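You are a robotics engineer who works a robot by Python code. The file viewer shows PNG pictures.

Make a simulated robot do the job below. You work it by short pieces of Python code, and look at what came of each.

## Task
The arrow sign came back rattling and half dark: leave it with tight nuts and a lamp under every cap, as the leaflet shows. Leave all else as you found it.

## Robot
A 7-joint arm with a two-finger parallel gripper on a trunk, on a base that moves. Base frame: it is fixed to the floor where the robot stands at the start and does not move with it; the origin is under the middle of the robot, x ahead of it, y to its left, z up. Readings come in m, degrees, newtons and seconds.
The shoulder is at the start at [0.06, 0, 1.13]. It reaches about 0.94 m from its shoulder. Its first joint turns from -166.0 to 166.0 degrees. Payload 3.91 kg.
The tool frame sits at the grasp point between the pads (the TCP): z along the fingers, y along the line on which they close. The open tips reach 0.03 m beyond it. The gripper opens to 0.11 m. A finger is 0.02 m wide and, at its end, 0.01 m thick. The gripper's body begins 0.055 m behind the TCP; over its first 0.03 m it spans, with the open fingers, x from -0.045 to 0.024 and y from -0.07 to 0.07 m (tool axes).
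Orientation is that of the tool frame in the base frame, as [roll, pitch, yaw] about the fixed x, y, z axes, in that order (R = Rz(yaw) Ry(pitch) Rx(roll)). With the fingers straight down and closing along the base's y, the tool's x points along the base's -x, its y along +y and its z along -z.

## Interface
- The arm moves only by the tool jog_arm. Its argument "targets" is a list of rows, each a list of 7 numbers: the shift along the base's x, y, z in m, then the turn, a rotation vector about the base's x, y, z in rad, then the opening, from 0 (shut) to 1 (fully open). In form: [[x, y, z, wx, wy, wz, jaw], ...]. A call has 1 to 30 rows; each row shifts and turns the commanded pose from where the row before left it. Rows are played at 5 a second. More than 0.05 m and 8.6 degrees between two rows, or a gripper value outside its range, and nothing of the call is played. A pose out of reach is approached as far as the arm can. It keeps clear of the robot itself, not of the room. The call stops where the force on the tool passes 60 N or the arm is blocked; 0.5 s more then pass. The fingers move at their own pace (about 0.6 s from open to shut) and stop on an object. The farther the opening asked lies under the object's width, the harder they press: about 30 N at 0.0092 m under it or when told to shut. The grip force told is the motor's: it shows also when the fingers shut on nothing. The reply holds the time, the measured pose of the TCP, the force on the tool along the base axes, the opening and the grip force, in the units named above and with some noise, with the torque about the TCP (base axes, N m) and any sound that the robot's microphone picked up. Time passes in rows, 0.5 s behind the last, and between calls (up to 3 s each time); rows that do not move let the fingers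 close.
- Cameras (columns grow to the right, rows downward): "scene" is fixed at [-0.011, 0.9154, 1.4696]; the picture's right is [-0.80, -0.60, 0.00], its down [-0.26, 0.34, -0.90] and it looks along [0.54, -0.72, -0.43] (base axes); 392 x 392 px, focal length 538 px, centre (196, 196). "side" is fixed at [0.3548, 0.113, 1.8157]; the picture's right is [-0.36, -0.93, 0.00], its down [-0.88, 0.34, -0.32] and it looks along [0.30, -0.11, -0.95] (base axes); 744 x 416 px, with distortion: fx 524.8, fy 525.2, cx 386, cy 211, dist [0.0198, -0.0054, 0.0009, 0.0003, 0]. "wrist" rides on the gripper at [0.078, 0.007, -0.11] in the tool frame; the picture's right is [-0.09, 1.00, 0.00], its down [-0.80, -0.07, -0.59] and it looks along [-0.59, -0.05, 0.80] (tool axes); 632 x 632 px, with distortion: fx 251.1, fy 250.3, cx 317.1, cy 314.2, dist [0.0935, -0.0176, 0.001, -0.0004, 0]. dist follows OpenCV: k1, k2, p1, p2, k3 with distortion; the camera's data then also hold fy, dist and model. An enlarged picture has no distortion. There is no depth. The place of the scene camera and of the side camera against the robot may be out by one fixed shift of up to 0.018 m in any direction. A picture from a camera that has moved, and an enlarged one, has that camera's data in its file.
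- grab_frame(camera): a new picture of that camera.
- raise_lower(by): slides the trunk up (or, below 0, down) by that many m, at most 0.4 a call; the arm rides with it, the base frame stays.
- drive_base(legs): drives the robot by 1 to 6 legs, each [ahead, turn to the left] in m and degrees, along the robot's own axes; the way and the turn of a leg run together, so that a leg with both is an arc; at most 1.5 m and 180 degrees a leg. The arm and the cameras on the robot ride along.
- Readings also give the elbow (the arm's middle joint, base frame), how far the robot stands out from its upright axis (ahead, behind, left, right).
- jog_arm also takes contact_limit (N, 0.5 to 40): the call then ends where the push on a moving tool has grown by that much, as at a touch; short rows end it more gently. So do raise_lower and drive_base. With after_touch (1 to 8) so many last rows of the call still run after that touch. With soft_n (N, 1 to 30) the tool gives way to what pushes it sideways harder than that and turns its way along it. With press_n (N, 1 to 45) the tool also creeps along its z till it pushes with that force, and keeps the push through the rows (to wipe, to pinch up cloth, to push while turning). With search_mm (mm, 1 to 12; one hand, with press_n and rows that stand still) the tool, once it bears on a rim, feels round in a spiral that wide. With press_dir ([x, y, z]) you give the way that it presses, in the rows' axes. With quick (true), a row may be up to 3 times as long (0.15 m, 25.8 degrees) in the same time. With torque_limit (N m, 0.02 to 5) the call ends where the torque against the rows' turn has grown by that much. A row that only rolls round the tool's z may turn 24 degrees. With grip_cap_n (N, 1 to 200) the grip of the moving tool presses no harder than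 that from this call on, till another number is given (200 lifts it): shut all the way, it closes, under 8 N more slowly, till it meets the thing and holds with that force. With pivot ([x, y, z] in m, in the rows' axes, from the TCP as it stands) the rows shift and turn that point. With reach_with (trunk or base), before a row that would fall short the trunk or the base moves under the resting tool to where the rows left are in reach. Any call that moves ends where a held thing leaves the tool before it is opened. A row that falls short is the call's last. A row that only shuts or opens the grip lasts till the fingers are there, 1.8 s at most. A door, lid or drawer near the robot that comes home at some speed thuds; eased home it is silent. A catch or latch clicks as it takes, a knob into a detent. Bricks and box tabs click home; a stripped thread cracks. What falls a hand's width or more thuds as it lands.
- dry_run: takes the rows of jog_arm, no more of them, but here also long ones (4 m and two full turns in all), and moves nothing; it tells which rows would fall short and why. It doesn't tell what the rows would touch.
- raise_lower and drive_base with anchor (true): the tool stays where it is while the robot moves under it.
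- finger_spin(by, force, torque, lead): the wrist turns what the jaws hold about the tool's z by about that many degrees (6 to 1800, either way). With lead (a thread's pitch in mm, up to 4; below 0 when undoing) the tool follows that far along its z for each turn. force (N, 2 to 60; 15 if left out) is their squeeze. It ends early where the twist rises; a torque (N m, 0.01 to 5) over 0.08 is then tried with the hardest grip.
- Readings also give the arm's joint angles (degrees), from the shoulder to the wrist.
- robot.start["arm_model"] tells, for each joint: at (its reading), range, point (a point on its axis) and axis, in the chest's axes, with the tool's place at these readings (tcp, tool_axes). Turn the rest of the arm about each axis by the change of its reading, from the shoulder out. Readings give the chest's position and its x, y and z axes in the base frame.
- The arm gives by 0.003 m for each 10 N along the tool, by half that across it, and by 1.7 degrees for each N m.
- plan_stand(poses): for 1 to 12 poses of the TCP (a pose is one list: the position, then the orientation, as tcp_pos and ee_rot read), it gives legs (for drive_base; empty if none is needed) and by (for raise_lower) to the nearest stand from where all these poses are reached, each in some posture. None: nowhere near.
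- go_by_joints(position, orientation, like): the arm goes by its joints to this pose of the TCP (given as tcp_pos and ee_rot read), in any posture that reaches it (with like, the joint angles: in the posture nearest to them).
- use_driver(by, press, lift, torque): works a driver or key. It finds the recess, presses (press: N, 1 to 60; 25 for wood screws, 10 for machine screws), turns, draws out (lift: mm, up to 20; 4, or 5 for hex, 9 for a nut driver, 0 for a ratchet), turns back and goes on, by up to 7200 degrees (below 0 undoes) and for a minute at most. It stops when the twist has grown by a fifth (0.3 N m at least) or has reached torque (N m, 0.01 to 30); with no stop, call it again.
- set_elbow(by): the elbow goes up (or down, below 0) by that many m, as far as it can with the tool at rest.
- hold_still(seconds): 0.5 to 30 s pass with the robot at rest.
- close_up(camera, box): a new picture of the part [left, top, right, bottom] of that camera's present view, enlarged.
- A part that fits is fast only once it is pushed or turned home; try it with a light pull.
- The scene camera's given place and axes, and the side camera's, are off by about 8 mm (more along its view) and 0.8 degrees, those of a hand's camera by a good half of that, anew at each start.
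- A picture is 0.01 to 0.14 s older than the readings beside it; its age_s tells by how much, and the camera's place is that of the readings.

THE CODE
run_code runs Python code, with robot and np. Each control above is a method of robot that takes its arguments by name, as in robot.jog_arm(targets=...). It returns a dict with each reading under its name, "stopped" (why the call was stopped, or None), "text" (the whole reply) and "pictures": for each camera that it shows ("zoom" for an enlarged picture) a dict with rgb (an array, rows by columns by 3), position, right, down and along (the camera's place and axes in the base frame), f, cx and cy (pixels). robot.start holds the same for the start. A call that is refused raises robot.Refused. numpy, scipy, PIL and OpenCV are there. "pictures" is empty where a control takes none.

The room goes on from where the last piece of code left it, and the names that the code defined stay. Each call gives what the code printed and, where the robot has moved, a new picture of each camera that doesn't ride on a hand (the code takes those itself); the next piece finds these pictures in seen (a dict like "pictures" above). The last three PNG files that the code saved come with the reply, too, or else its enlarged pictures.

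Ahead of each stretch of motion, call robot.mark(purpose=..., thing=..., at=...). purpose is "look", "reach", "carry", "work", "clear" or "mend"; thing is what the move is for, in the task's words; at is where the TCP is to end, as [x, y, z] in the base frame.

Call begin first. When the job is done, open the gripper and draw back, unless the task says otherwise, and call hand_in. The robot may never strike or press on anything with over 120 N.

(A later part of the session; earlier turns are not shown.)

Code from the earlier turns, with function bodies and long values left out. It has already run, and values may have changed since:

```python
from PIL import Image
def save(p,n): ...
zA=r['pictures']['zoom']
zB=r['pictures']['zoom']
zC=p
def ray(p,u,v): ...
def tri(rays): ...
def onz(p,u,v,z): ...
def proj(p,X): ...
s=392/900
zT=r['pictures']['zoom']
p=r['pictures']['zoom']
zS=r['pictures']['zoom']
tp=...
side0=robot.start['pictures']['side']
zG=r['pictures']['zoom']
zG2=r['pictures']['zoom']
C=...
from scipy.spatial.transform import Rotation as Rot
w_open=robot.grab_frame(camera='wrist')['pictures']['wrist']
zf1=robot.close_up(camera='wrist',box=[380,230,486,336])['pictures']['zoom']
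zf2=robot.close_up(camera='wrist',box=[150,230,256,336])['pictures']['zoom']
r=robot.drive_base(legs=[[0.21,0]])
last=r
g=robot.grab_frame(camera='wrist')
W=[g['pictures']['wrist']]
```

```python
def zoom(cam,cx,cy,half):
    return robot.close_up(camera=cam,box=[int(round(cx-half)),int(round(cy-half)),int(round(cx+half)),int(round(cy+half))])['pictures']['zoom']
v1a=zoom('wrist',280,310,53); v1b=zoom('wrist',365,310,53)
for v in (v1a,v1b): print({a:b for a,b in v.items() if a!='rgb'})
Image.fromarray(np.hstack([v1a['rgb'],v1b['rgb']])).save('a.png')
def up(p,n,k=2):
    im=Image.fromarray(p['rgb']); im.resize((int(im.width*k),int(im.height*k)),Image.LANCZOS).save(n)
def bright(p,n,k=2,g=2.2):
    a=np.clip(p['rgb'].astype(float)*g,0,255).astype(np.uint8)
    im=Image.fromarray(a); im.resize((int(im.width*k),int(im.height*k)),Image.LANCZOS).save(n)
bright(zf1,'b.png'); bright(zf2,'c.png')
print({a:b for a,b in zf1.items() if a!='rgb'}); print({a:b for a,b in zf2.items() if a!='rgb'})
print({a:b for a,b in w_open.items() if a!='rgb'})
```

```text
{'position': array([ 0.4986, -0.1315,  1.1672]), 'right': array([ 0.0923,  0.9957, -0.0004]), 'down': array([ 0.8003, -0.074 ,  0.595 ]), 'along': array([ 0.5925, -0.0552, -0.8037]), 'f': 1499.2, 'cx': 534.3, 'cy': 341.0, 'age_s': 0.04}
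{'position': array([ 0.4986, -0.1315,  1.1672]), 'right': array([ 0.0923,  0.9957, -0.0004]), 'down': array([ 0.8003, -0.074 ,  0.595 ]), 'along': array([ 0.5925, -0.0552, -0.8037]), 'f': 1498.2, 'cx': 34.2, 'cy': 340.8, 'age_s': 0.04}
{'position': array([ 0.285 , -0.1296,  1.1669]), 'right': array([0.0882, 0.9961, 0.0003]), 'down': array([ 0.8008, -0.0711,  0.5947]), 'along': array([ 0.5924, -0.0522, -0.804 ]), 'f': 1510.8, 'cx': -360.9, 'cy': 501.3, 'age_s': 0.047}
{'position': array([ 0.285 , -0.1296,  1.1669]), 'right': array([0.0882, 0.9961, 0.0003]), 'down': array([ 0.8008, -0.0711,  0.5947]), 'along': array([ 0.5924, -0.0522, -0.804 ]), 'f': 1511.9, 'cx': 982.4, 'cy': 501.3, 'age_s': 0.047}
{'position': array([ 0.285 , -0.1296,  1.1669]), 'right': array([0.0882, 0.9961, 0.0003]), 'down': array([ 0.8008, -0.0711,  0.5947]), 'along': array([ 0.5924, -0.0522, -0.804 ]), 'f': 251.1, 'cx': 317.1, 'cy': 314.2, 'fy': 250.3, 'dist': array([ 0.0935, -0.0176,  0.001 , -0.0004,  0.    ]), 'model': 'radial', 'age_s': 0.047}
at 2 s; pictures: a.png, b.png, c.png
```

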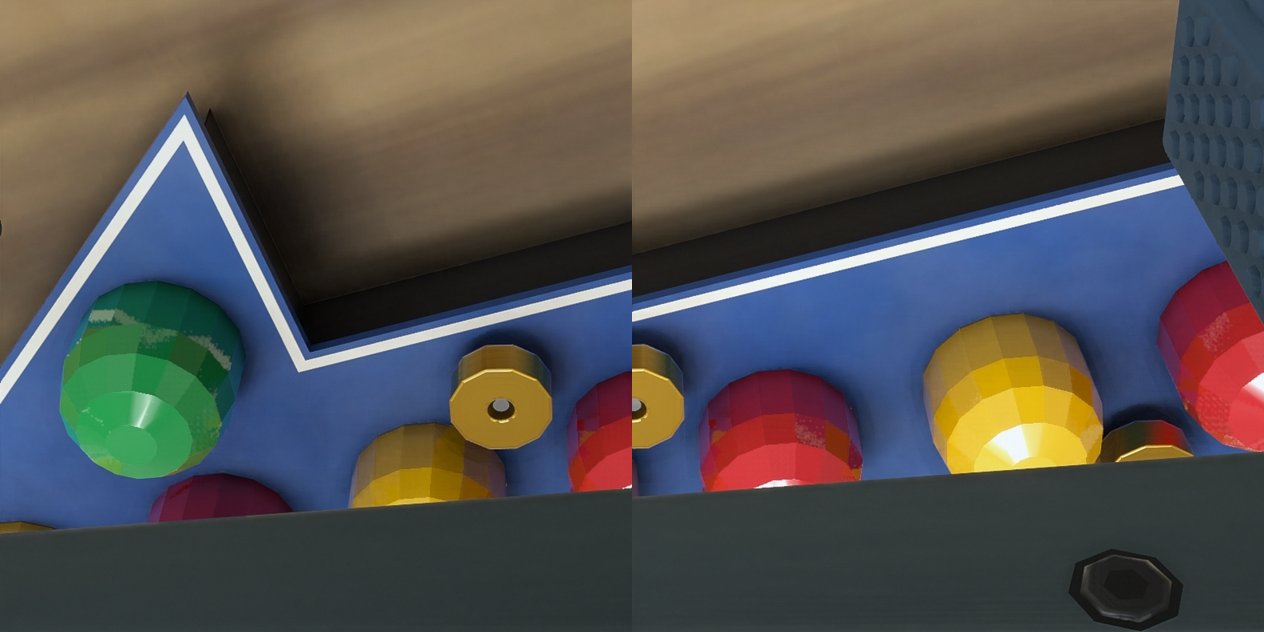

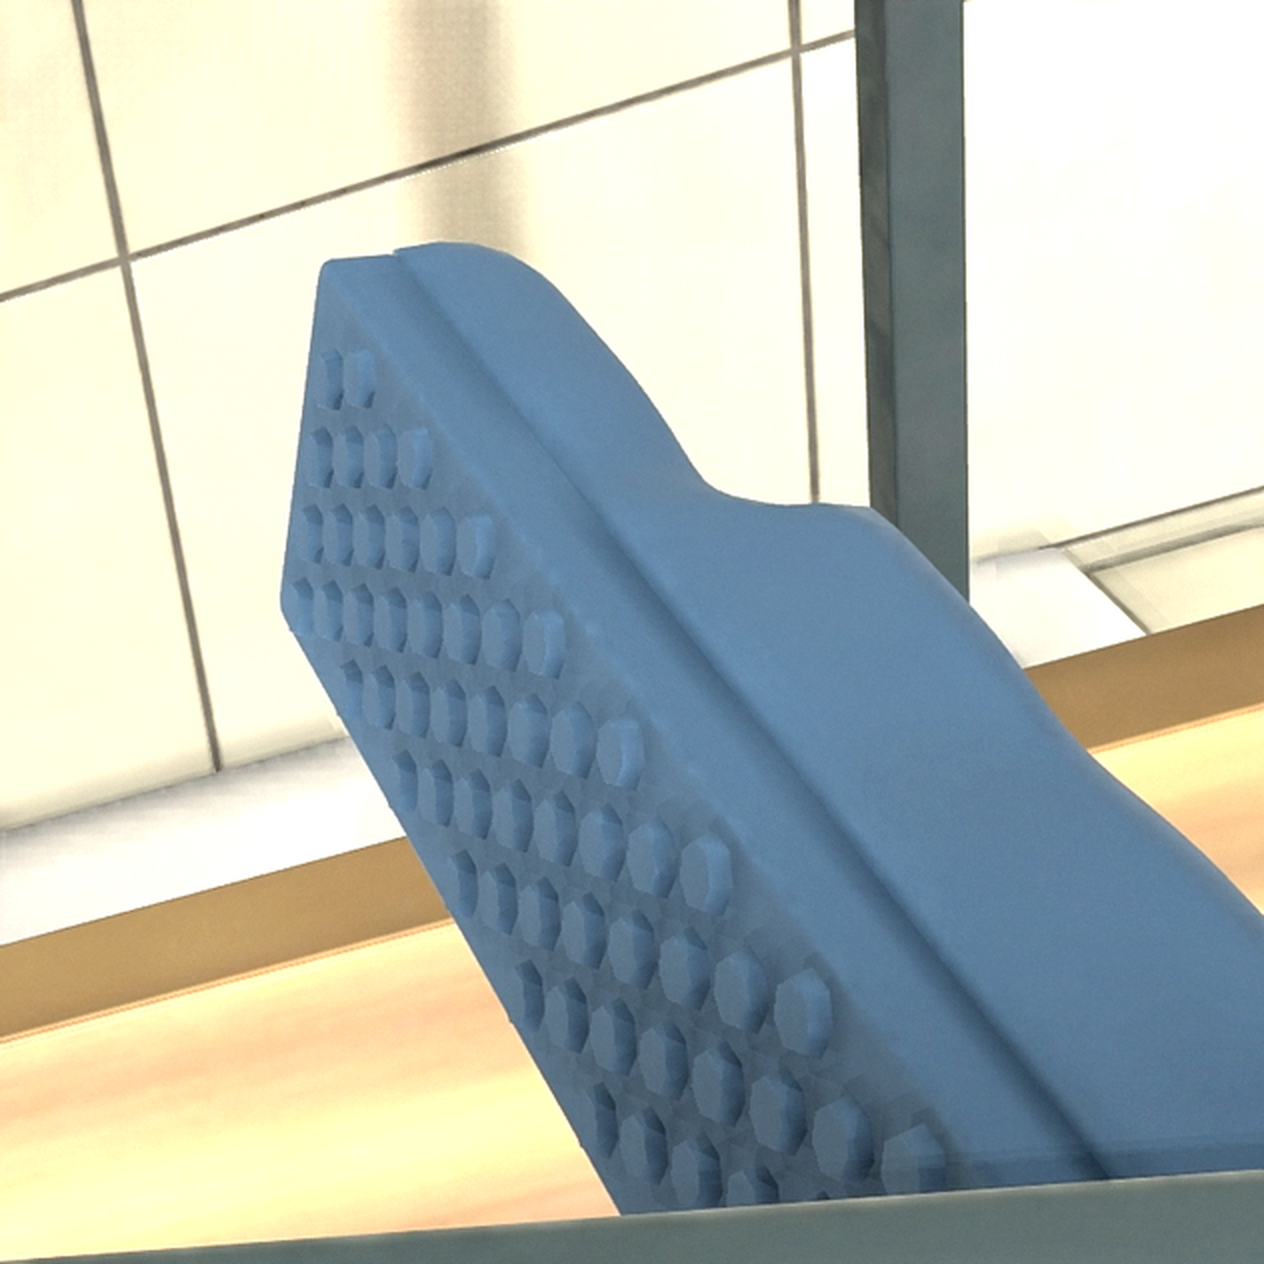

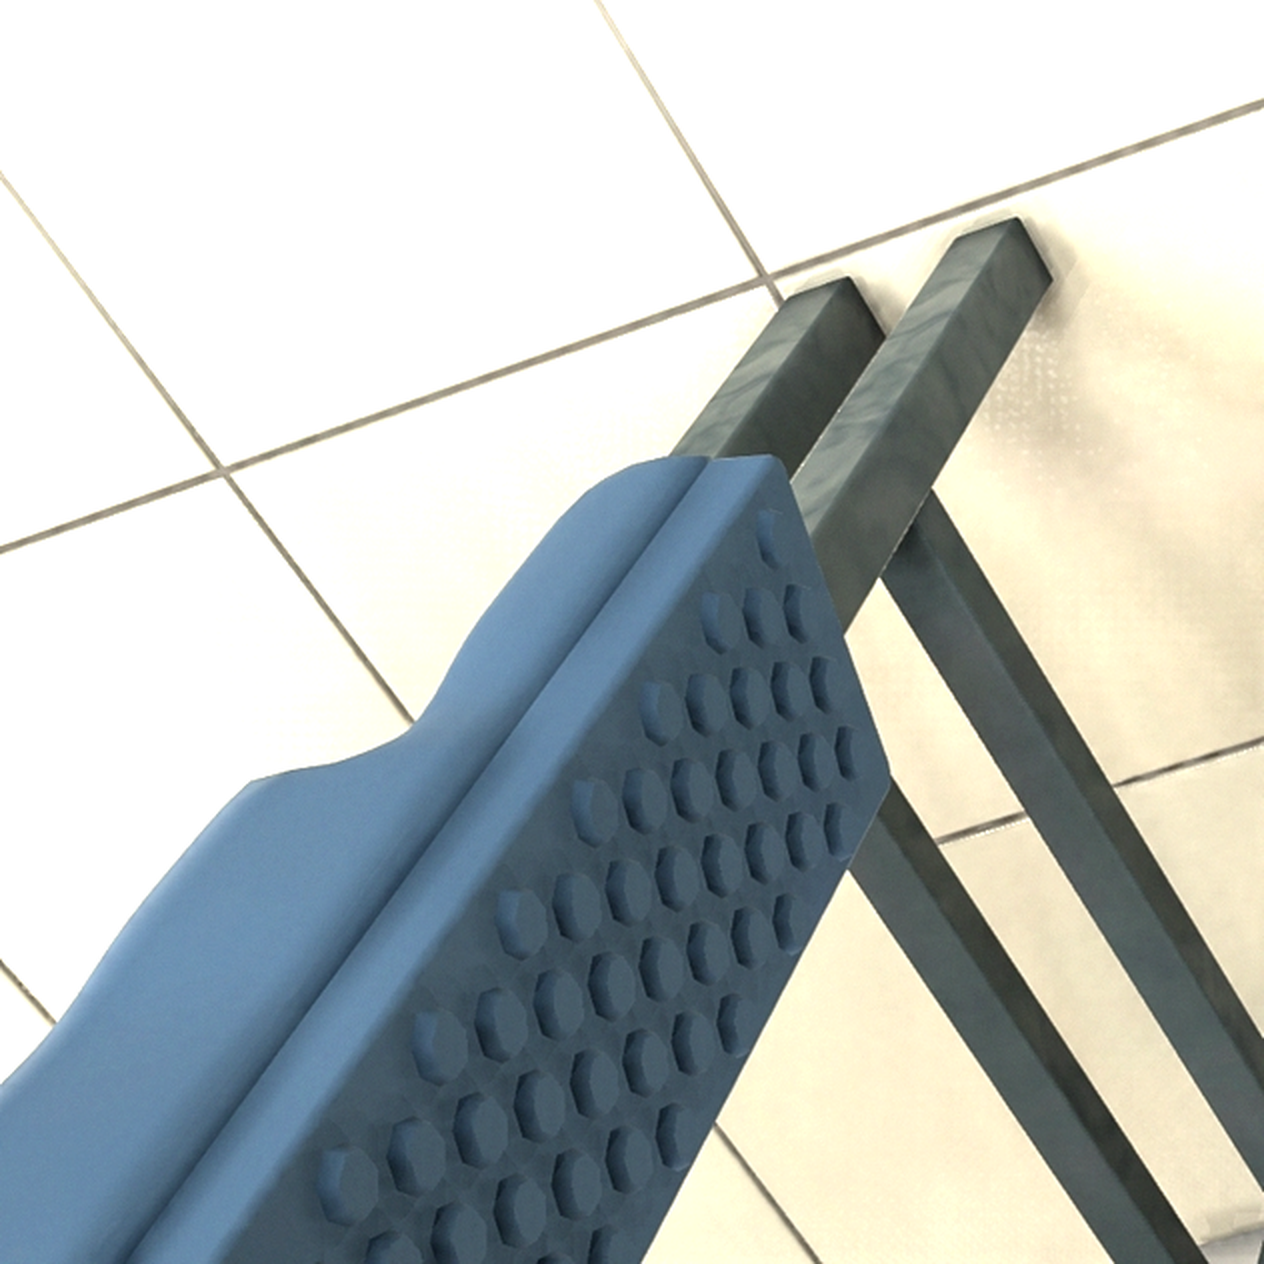

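```python
def Rof(r): return Rot.from_euler('xyz',r['ee_rot'],degrees=True).as_matrix()
R0=Rof(robot.start); t0=np.array(robot.start['tcp_pos'])
def camR(p): 
    M=np.stack([p['right'],p['down'],p['along']],1).astype(float)
    U,_,Vt=np.linalg.svd(M); return U@Vt
Rc_t=R0.T@camR(w_open); pc_t=R0.T@(w_open['position']-t0)
print(Rc_t,pc_t)
R1=Rof(last); print(R1.T@camR(W[0]),R1.T@(W[0]['position']-np.array(last['tcp_pos'])))
for z,uv,y in [(zf1,(322,260),.055),(zf1,(279,603),.055),(zf2,(778,455),-.055),(zf2,(892,780),-.055)]:
    o,d=ray(z,uv[0]/2-.25,uv[1]/2-.25); o=R0.T@(o-t0); d=R0.T@d
    print('at y',o+d*(y-o[1])/d[1],'at z',o+d*(0.03-o[2])/d[2])
print('nut2',onz(v1a,501,410,0.8625),'gN',onz(v1a,131,452,0.884))
print(tri([ray(v1a,501,410),ray(zA,612,129)]),tri([ray(v1a,501,410),ray(zC,787*s,311*s)]))
```

```text
[[-0.0899 -0.8007 -0.5923]
 [ 0.9959 -0.0725 -0.0532]
 [-0.0003 -0.5947  0.804 ]] [ 0.0778  0.0081 -0.1098]
[[-0.0888 -0.8005 -0.5927]
 [ 0.996  -0.0712 -0.0532]
 [ 0.0004 -0.595   0.8037]] [ 0.0775  0.007  -0.1102]
at y [0.013  0.055  0.0345] at z [0.015  0.0535 0.03  ]
at y [-0.0068  0.055   0.0348] at z [-0.004   0.0534  0.03  ]
at y [ 0.0175 -0.055   0.0237] at z [ 0.0146 -0.058   0.03  ]
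at y [-0.0011 -0.055   0.0236] at z [-0.0049 -0.058   0.03  ]
nut2 [ 0.7448 -0.1632  0.8625] gN [ 0.7324 -0.254   0.884 ]
(array([ 0.7274, -0.1639,  0.8876]), [np.float64(0.0039034899540497715), np.float64(0.003903489954049743)]) (array([ 0.7415, -0.1625,  0.8678]), [np.float64(0.0007745968081289772), np.float64(0.000774596808129315)])
at 2 s; pictures: none, as the robot has not moved
```

```python
JAW=[1.0]
def Rdown(yaw): return Rot.from_euler('xyz',[180,0,yaw],degrees=True)
LOG=[]
def brief(r):
    keys=['tcp_pos','ee_rot','force','moment','grip_width','grip_force']
    extra=[l for l in r['text'].split('\n') if not any(l.startswith(k) for k in ['clock','tcp_pos','ee_rot','force:','moment','grip_width','grip_force','joint angles','elbow','trunk travel','robot x','stands out','chest'])]
    print(' | '.join(f"{k} {np.array(r[k])}" for k in keys),'| j7',r['joint angles'][-1],'| stopped',r['stopped'],extra)
def make_rows(pts,yaw=None,width=None,step=0.04,corner=0.03,turn_span=(0,1),jaw_span=(0,1),nmin=1,start=None):
    st=start or last
    p0=np.array(st['tcp_pos'],float); Ra=Rot.from_euler('xyz',st['ee_rot'],degrees=True)
    P=[p0]+[np.array(p,float) for p in pts]
    path=[P[0]]
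    for i in range(1,len(P)-1):
        a,b,c=P[i-1],P[i],P[i+1]
        la,lc=np.linalg.norm(b-a),np.linalg.norm(c-b)
        ra=min(corner,la*.5); rc=min(corner,lc*.5)
        A=b+(a-b)/max(la,1e-9)*ra; Cc=b+(c-b)/max(lc,1e-9)*rc
        for t in np.linspace(0,1,12): path.append((1-t)**2*A+2*t*(1-t)*b+t*t*Cc)
    path.append(P[-1]); path=np.array(path)
    S=np.r_[0,np.cumsum(np.linalg.norm(np.diff(path,axis=0),axis=1))]
    rv=np.zeros(3) if yaw is None else (Rdown(yaw)*Ra.inv()).as_rotvec()
    ang=np.degrees(np.linalg.norm(rv))
    n=max(nmin,int(np.ceil(S[-1]/step*1.25)),int(np.ceil(ang/8.3*1.25/(turn_span[1]-turn_span[0]))))
    while True:
        t=np.linspace(0,1,n+1); e=0.55*t+0.45*(3*t*t-2*t**3)
        Q=np.stack([np.interp(e*S[-1],S,path[:,k]) for k in range(3)],1)
        f=np.clip((e-turn_span[0])/(turn_span[1]-turn_span[0]),0,1)
        if np.linalg.norm(np.diff(Q,axis=0),axis=1).max()<0.0495 and (np.diff(f)*ang).max()<8.5: break
        n+=1
    j1=JAW[0] if width is None else width/0.11
    fj=np.clip((e-jaw_span[0])/(jaw_span[1]-jaw_span[0]),0,1)
    return [[*map(float,Q[i+1]-Q[i]),*map(float,rv*(f[i+1]-f[i])),float(JAW[0]+(j1-JAW[0])*fj[i+1])] for i in range(n)]
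def play(rows,quiet=False,**kw):
    global last
    r=robot.jog_arm(targets=rows,**kw); last=r; JAW[0]=rows[-1][6]; LOG.append({k:v for k,v in r.items() if k!='pictures'})
    if not quiet: brief(r)
    return r
def go(pts,yaw=None,width=None,kw={},**k):
    return play(make_rows(pts,yaw,width,**k),**kw)
YAW=101.6
robot.mark(purpose='reach',thing='red cap at the tail',at=[0.748,-0.007,0.945])
go([[0.735,-0.02,1.0],[0.748,-0.007,0.945]],YAW,0.058,corner=0.05)
w2=robot.grab_frame(camera='wrist')['pictures']['wrist']; up(w2,'a.png',1.5); st2=last
print(last['text'])
```

```text
tcp_pos [ 0.7478 -0.0062  0.9451] | ee_rot [-179.7    0.   101.6] | force [-0.2  0.4 -0.2] | moment [ 0.    0.03 -0.03] | grip_width 0.0582 | grip_force 0.1 | j7 65.0 | stopped None ["joints allow a turn about the tool's z of: [150.0, -300.0]"]
clock: 4.7
tcp_pos: [0.7478, -0.0062, 0.9451]
ee_rot: [-179.7, 0.0, 101.6]
force: [-0.2, 0.4, -0.2]
moment: [0.0, 0.03, -0.03]
grip_width: 0.0582
grip_force: 0.1
joint angles: [-10.8, 35.8, -14.5, 111.1, 14.8, 35.2, 65.0]
elbow: [0.5239, 0.0368, 1.4178]
joints allow a turn about the tool's z of: [150.0, -300.0]
trunk travel left (down, up): [-0.575, 0.035]
robot x, y, heading: [0.2154, -0.0027, -0.3]
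stands out: [0.594, 0.25, 0.258, 0.258]
chest position: [0.2143, 0.0003, 1.1302]
chest axes: [[1.0, -0.0029, 0.0001], [0.0029, 1.0, 0.0], [-0.0001, 0.0, 1.0]]
at 5 s; pictures: scene, side, a.png
```

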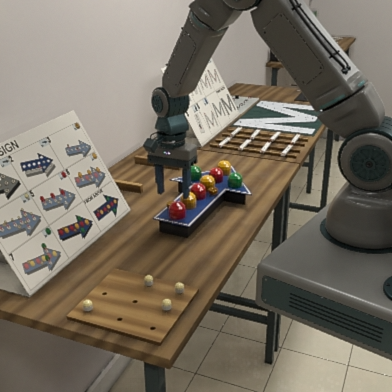

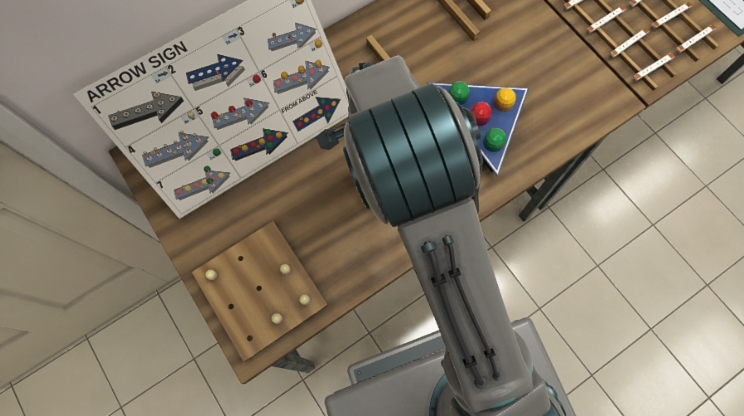

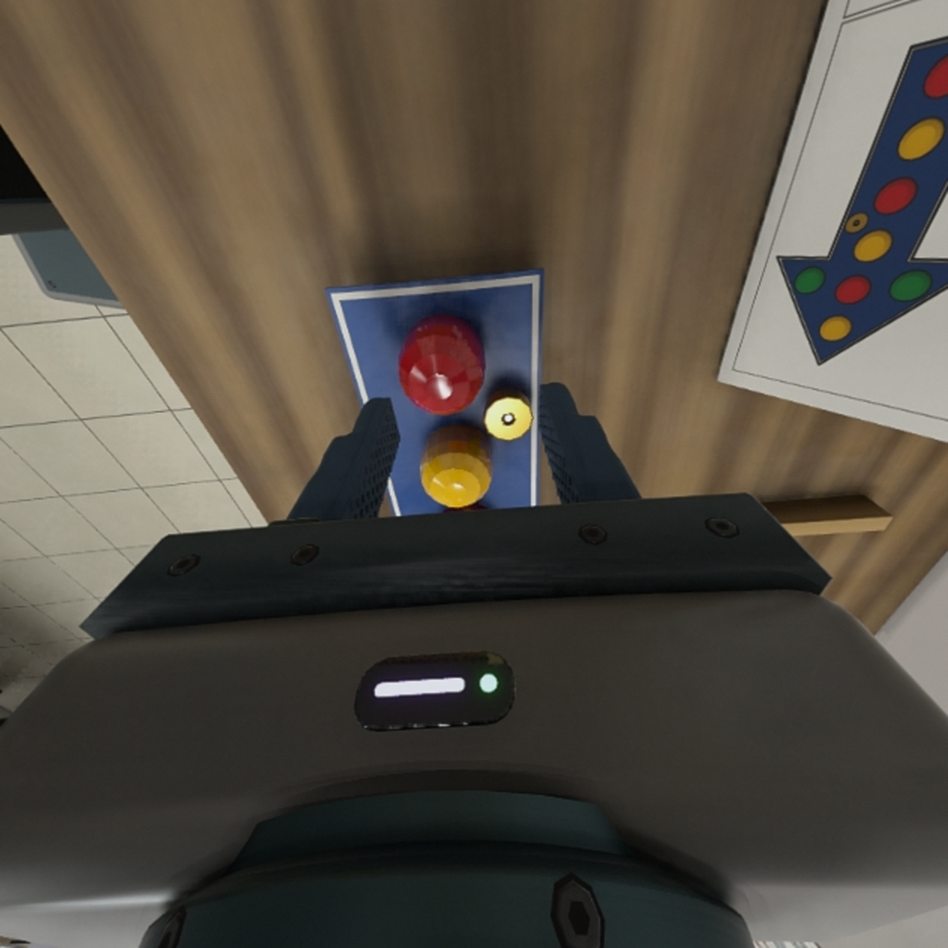

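```python
v2a=zoom('wrist',295,225,85); v2b=zoom('wrist',312,285,65)
sc2=zoom('scene',185,200,40)
bright(v2a,'a.png',2,1.3); bright(v2b,'b.png',2,1.8); up(sc2,'c.png',3)
for v in (v2a,v2b): print({a:b for a,b in v.items() if a!='rgb'})
```

```text
{'position': array([0.7399, 0.0703, 1.0562]), 'right': array([ 0.9933,  0.1158, -0.0063]), 'down': array([ 0.0971, -0.7999,  0.5923]), 'along': array([ 0.0635, -0.5889, -0.8057]), 'f': 944.6, 'cx': 396.4, 'cy': 640.8, 'age_s': 0.039}
{'position': array([0.7399, 0.0703, 1.0562]), 'right': array([ 0.9933,  0.1158, -0.0063]), 'down': array([ 0.0971, -0.7999,  0.5923]), 'along': array([ 0.0635, -0.5889, -0.8057]), 'f': 1227.9, 'cx': 340.2, 'cy': 456.8, 'age_s': 0.039}
at 5 s; pictures: a.png, b.png, c.png
```

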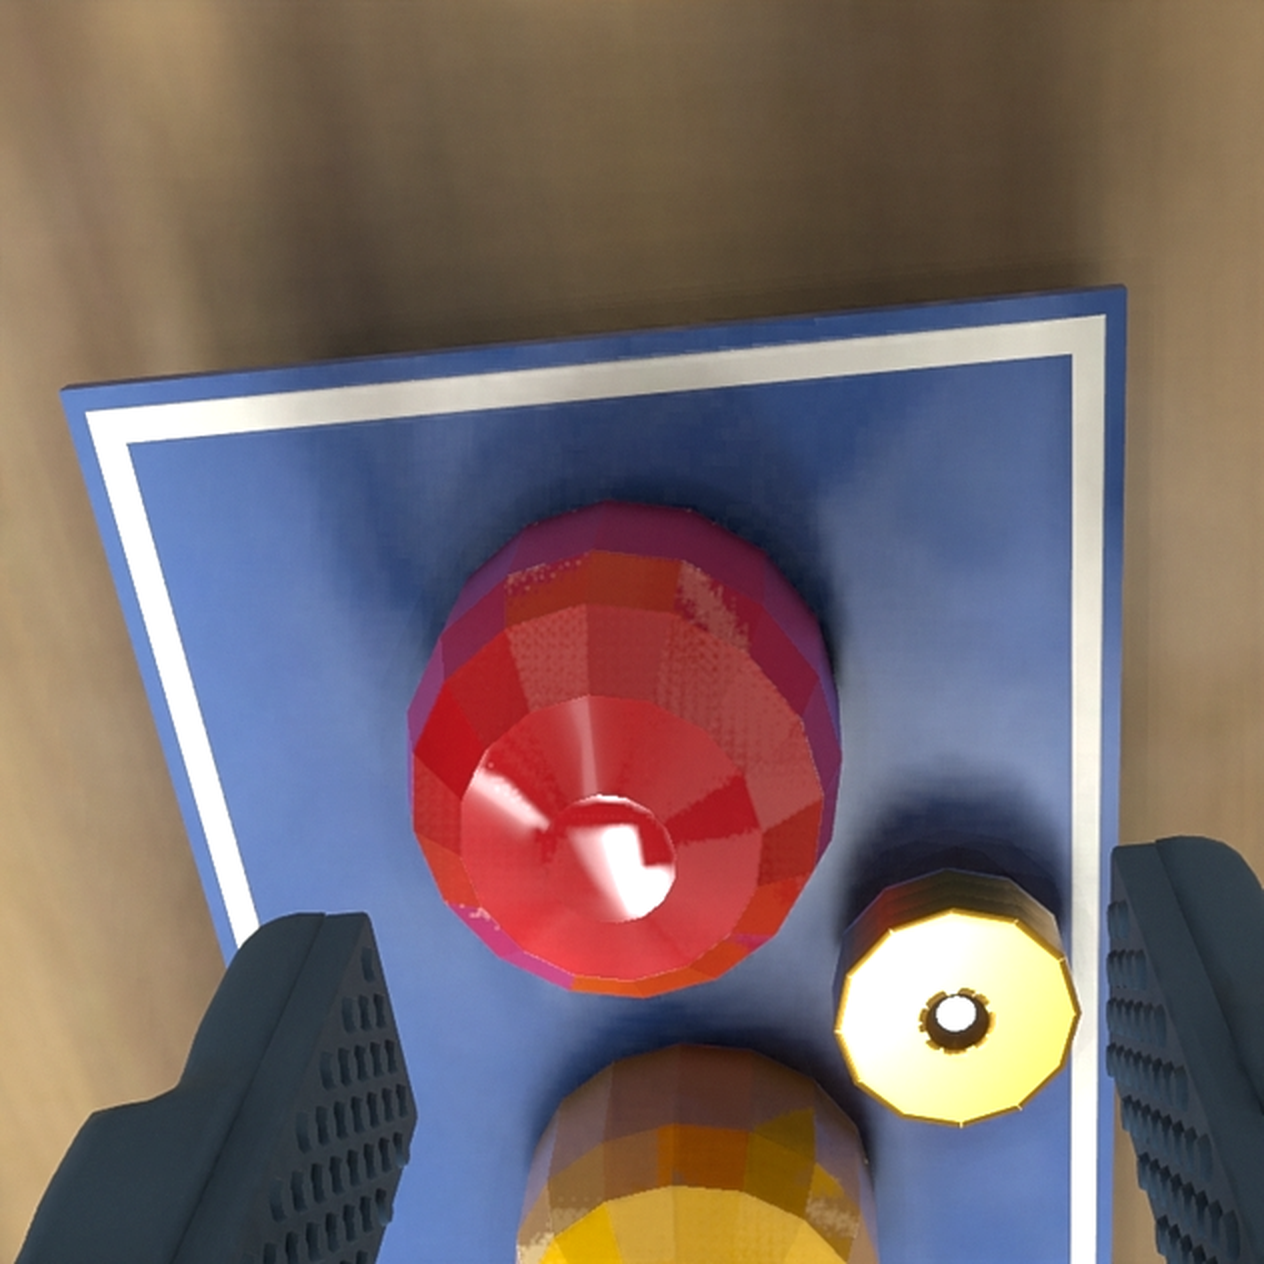

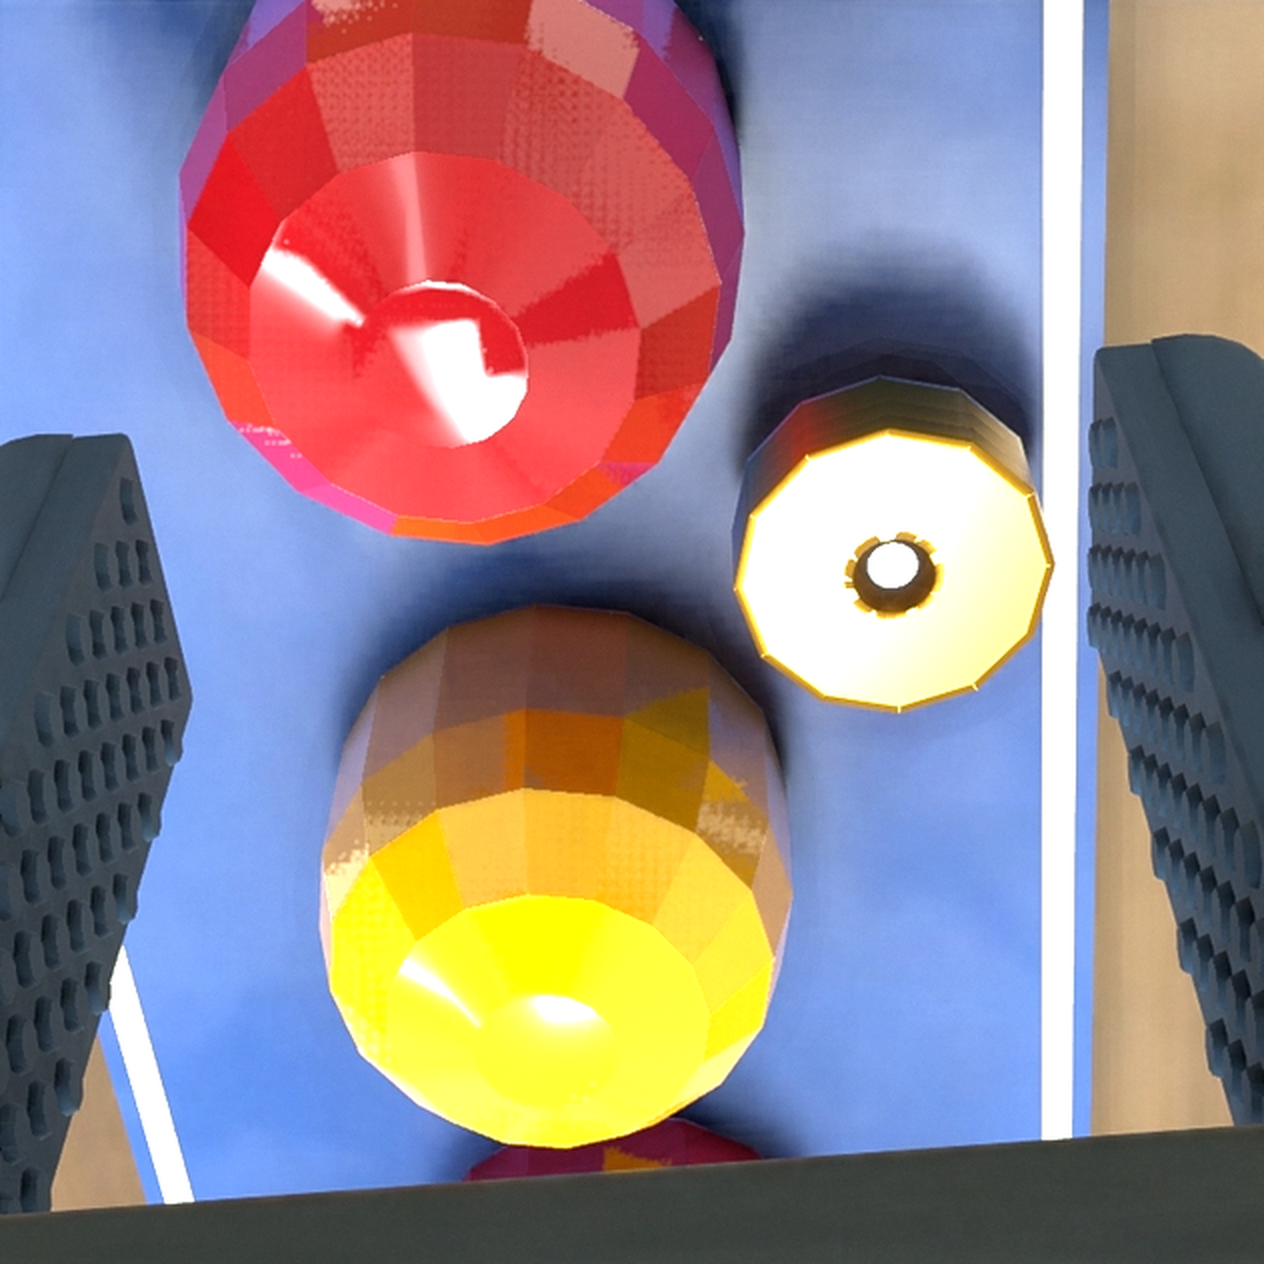

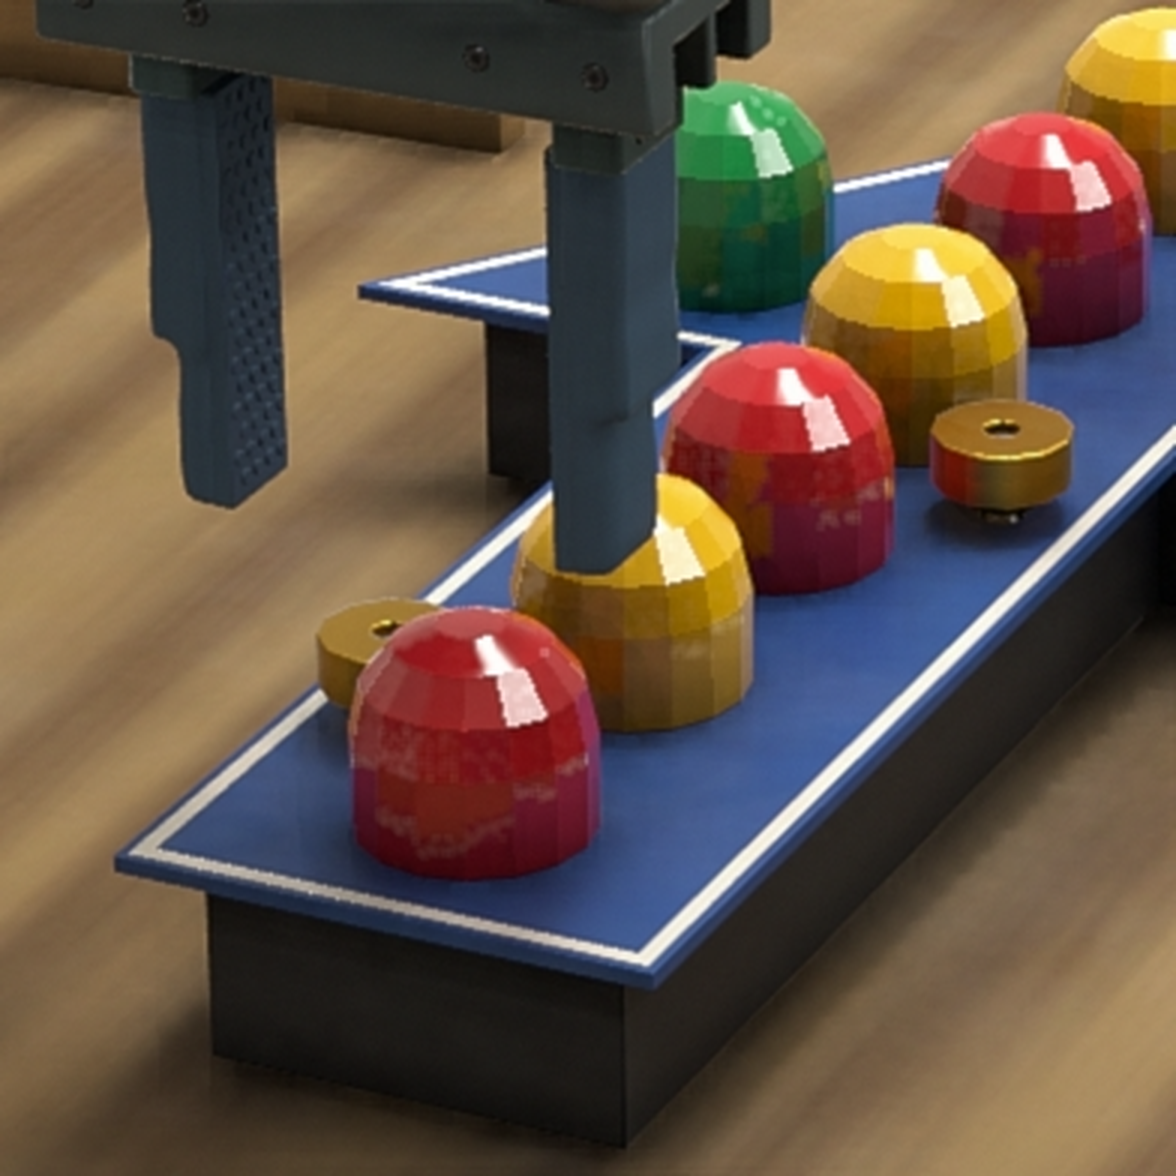

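```python
from scipy.optimize import least_squares
# views: name -> (pic, camera, group); wrist groups share one tool pose
VIEW={}; GROUP={}
def addview(name,pic,cam,group=None):
    VIEW[name]=(pic,cam,group)
    if cam=='wrist' and group not in GROUP:
        Rt=camR(pic)@RC.T; GROUP[group]=(Rt,np.array(pic['position'])-Rt@PC)
# nominal mount
RC=(Rot.from_matrix([Rc_t,R1.T@camR(W[0]),Rof(st2).T@camR(w2)]).mean()).as_matrix()
PC=np.mean([pc_t,R1.T@(W[0]['position']-np.array([0.5761,-0.1388,1.057])),Rof(st2).T@(w2['position']-np.array(st2['tcp_pos']))],0)
print(RC,PC)
for n,p in dict(zA=zA,zB=zB,zS=zS).items(): addview(n,p,'side')
for n,p in dict(zC=zC,zT=zT,sc2=sc2,zG=zG).items(): addview(n,p,'scene')
for n,p,g in [('zf1',zf1,0),('zf2',zf2,0),('v1a',v1a,1),('v1b',v1b,1),('v2a',v2a,2),('v2b',v2b,2)]: addview(n,p,'wrist',g)
OBS=[]
def ob(view,pt,u,v,k=1,sig=1.5): OBS.append((view,pt,(u+.5)/k-.5,(v+.5)/k-.5,sig))
k9=900/392
ob('v2a','tailF',1105,314,2,1);ob('zA','tailF',15,236);ob('sc2','tailF',131,854,3)
ob('v2a','tailN',85,411,2,1);ob('sc2','tailN',646,969,3)
ob('v2a','c0',615,858,2,1);ob('v2b','c0',444,364,2,1);ob('zA','c0',177,255);ob('zC','c0',326,478,k9)
ob('v2b','c1',548,1046,2);ob('zA','c1',334,163);ob('zC','c1',462,358,k9)
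ob('zA','c2',489,72);ob('zC','c2',590,246,k9);ob('zB','c3',256,222);ob('zC','c3',711,140,k9)
ob('zB','c4',381,150);ob('zB','c5',503,79);ob('zB','gF',270,43);ob('zC','gF',547,16,k9)
ob('v1a','gN',131,452);ob('zB','gN',450,281)
ob('v2a','n1',958,1019,2,1);ob('v2b','n1',894,573,2,1);ob('zA','n1',203,161)
ob('v1a','n2',501,410,1,1);ob('zA','n2',612,129);ob('zC','n2',787,311,k9);ob('sc2','n2',1001,428,3)
ob('v1a','innN',299,372);ob('zB','innN',352,325);ob('zB','innF',226,157);ob('zC','innF',556,236,k9)
ob('zB','wingF',118,25);ob('sc2','wingF',381,288,3,3);ob('v1a','wingN',185,114);ob('zB','tip',607,54)
for k,(a,b) in tp.items():
    ob('zS','t'+k,*a,1,1.5 if k[0]!='L' else 2.5);ob('zT','t'+k,*b,k9,1 if k[0]!='L' else 2)
# finger corners: ('F',group,sx,sy,width)
ob('zf1',('F',0,1,1,.11),322,260,2);ob('zf1',('F',0,-1,1,.11),279,603,2);ob('zf2',('F',0,1,-1,.11),778,455,2);ob('zf2',('F',0,-1,-1,.11),892,780,2)
ob('v2b',('F',2,1,1,.058),1096,348,2);ob('v2b',('F',2,-1,1,.058),1088,622,2,3);ob('v2b',('F',2,1,-1,.058),128,433,2);ob('v2b',('F',2,-1,-1,.058),193,702,2)
ob('sc2',('F',2,1,1,.058),235,508,3);ob('sc2',('F',2,-1,1,.058),287,468,3)
ob('zG',('F',0,-1,-1,.11),594,624,k9);ob('zG',('F',0,1,-1,.11),668,637,k9)
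PAR={}
def par(n,v,prior=None): PAR[n]=[np.atleast_1d(np.array(v,float)),None if prior is None else (np.atleast_1d(np.array(v,float)),np.array(prior,float))]
par('wrist',np.zeros(6),[.005]*3+[.008]*3);par('side',np.zeros(6),[.015]*3+[.014]*3);par('scene',np.zeros(6),[.015]*3+[.014]*3)
par('sign',[.748,-.007,np.radians(-78.4),.844]);par('pitch',.06);par('hcap',.04);par('c45',[.24,.30]);par('g',[.23,.063])
par('n1',[.03,.033,.018]);par('n2',[.15,-.033,.018]);par('tail',[-.035,.05]);par('inn',[.2,.05]);par('wing',[.2,.12]);par('tip',.34)
par('fin',[.0098,0,.03],[.0005,.0005,.0007]);par('ztray',.812)
for k,(a,b) in tp.items(): par('t'+k,onz(zS,*a,.812)[:2])
par('hL',.016)
def S2W(v,a,c,h):
    x,y,t,z=v['sign']; return np.array([x+a*np.cos(t)-c*np.sin(t),y+a*np.sin(t)+c*np.cos(t),z+h])
def toolpose(v,g):
    Rt,t=GROUP[g]; d=v.get('g%s'%g,np.zeros(6)); return Rot.from_rotvec(d[3:]).as_matrix()@Rt,t+d[:3]
def capac(v,n):
    if n in('c0','c1','c2','c3'): return int(n[1])*v['pitch'][0],0
    if n in('c4','c5'): return v['c45'][int(n[1])-4],0
    return v['g'][0],v['g'][1]*(1 if n=='gF' else -1)
EXTRA={}
def point(v,n):
    if isinstance(n,tuple):
        _,g,sx,sy,w=n; Rt,t=toolpose(v,g); f=v['fin']; return t+Rt@np.array([sx*f[0],sy*(w/2+f[1]),f[2]])
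    if n in EXTRA: return EXTRA[n](v)
    if n in('c0','c1','c2','c3','c4','c5','gF','gN'): return S2W(v,*capac(v,n),v['hcap'][0])
    if n in('n1','n2'): return S2W(v,*v[n])
    if n=='tip': return S2W(v,v['tip'][0],0,0)
    if n[:-1] in('tail','inn','wing'): q=v[n[:-1]]; return S2W(v,q[0],q[1]*(1 if n[-1]=='F' else -1),0)
    if n[0]=='t': return np.r_[v[n],v['ztray'][0]+(v['hL'][0] if n[1]=='L' else 0)]
def truecam(v,pic,cam,g=None):
    d=v[cam]
    if cam=='wrist':
        if g is None: Rt=camR(pic)@RC.T; t=np.array(pic['position'])-Rt@PC
        else: Rt,t=toolpose(v,g)
        R=Rt@Rot.from_rotvec(d[3:]).as_matrix()@RC; p=t+Rt@(PC+d[:3])
    else: R=Rot.from_rotvec(d[3:]).as_matrix()@camR(pic); p=np.array(pic['position'])+d[:3]
    q=dict(pic); q.update(position=p,right=R[:,0],down=R[:,1],along=R[:,2]); return q
def pj(q,X):
    X=np.asarray(X)-q['position']; z=X@q['along']; return np.stack([q['cx']+q['f']*(X@q['right'])/z,q['cy']+q['f']*(X@q['down'])/z],-1)
def solve(show=True):
    global V,SD
    for g in GROUP:
        if 'g%s'%g not in PAR: par('g%s'%g,np.zeros(6),[.0004]*3+[.0012]*3)
    names=list(PAR); sz=np.cumsum([0]+[len(PAR[n][0]) for n in names])
    un=lambda x:{n:x[sz[i]:sz[i+1]] for i,n in enumerate(names)}
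    def res(x):
        v=un(x); cams={n:truecam(v,*VIEW[n]) for n in VIEW}
        r=[(pj(cams[w],point(v,p))-[a,b])/sg for w,p,a,b,sg in OBS]
        r+=[(v[n]-PAR[n][1][0])/PAR[n][1][1] for n in names if PAR[n][1] is not None]
        return np.concatenate(r)
    o=least_squares(res,np.concatenate([PAR[n][0] for n in names]),x_scale=0.001,loss='soft_l1',f_scale=2,max_nfev=30)
    V=un(o.x); SD=un(np.sqrt(np.diag(np.linalg.pinv(o.jac.T@o.jac))))
    for n in names: PAR[n][0]=V[n].copy()
    if show:
        for n in names:
            if not(n[0]=='t' and n[1] in 'hc'): print(n,V[n],'+-',SD[n])
    rr=o.fun[:2*len(OBS)].reshape(-1,2); print('rms',np.sqrt((rr**2).mean()))
    for ob_,e in zip(OBS,rr):
        if np.abs(e).max()>2: print('  big',ob_[:2],e*ob_[4])
solve()
for n in ['c0','c1','c2','c3','c4','c5','gF','gN','n1','n2']: print(n,point(V,n))
print(np.degrees(V['sign'][2]))
```

```text
[[-0.0883 -0.8014 -0.5915]
 [ 0.9961 -0.0708 -0.0528]
 [ 0.0004 -0.5939  0.8046]] [ 0.0773  0.0074 -0.1104]
wrist [-0.005   0.0004 -0.0001 -0.016   0.0023 -0.0004] +- [0.0006 0.0005 0.001  0.0029 0.0033 0.0017]
side [0.0114 0.0087 0.0045 0.0043 0.0107 0.0018] +- [0.0051 0.0057 0.0039 0.0051 0.0054 0.0031]
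scene [-0.0024 -0.0035  0.002   0.0034 -0.0094 -0.0034] +- [0.0036 0.0037 0.0034 0.0028 0.0022 0.003 ]
sign [ 0.7348 -0.0032 -1.3695  0.8628] +- [0.0004 0.0005 0.0023 0.0011]
pitch [0.0596] +- [0.0002]
hcap [0.0382] +- [0.0005]
c45 [0.2382 0.2982] +- [0.0011 0.0013]
g [0.2292 0.0619] +- [0.0008 0.0005]
n1 [0.0294 0.0309 0.0181] +- [0.0007 0.0002 0.0014]
n2 [ 0.1499 -0.0308  0.0167] +- [0.0008 0.0005 0.0008]
tail [-0.033   0.0481] +- [0.0003 0.0002]
inn [0.1996 0.0453] +- [0.0008 0.0004]
wing [0.1963 0.1212] +- [0.0008 0.0005]
tip [0.3626] +- [0.0017]
fin [0.0096 0.0008 0.03  ] +- [0.0001 0.0002 0.0007]
ztray [0.8306] +- [0.0015]
tL1 [0.6274 0.2276] +- [0.0017 0.0017]
tL2 [0.5596 0.2106] +- [0.0017 0.0017]
tL3 [0.5451 0.2689] +- [0.0017 0.0017]
tL4 [0.6665 0.3604] +- [0.0019 0.0017]
hL [0.0155] +- [0.0012]
g0 [-0. -0.  0. -0.  0.  0.] +- [0.0004 0.0004 0.0004 0.0012 0.0012 0.0012]
g1 [-0.      0.     -0.0002  0.0001  0.0002 -0.    ] +- [0.0004 0.0004 0.0004 0.0012 0.0012 0.0012]
g2 [ 0.     -0.      0.0001 -0.     -0.0001  0.    ] +- [0.0004 0.0004 0.0004 0.0012 0.0012 0.0012]
rms 0.5596556618503267
  big ('zB', 'gN') [ 4.0405 -1.4247]
c0 [ 0.7348 -0.0032  0.9009]
c1 [ 0.7467 -0.0617  0.9009]
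c2 [ 0.7587 -0.1201  0.9009]
c3 [ 0.7706 -0.1785  0.9009]
c4 [ 0.7824 -0.2366  0.9009]
c5 [ 0.7944 -0.2954  0.9009]
gF [ 0.8413 -0.2154  0.9009]
gN [ 0.72   -0.2402  0.9009]
n1 [ 0.7709 -0.0259  0.8808]
n2 [ 0.7346 -0.1563  0.8795]
-78.46578643748519
at 5 s; pictures: none, as the robot has not moved
```

```python
YAW=101.55
P=point(V,'c0'); ZG=0.898
robot.mark(purpose='reach',thing='red cap at the tail',at=[P[0],P[1],ZG])
go([[P[0],P[1],0.932],[P[0],P[1],ZG]],YAW,0.054,corner=0.012,step=0.015)
v3=zoom('wrist',312,280,75); bright(v3,'a.png',2,1.5); sc3=zoom('scene',180,205,33); up(sc3,'b.png',3)
```

```text
tcp_pos [ 0.7348 -0.004   0.898 ] | ee_rot [179.7   0.  101.7] | force [-0.2  0.1 -0.5] | moment [ 0.01  0.01 -0.02] | grip_width 0.0534 | grip_force 0.0 | j7 63.0 | stopped None ["joints allow a turn about the tool's z of: [150.0, -310.0]"]
at 6 s; pictures: scene, side, a.png, b.png
```

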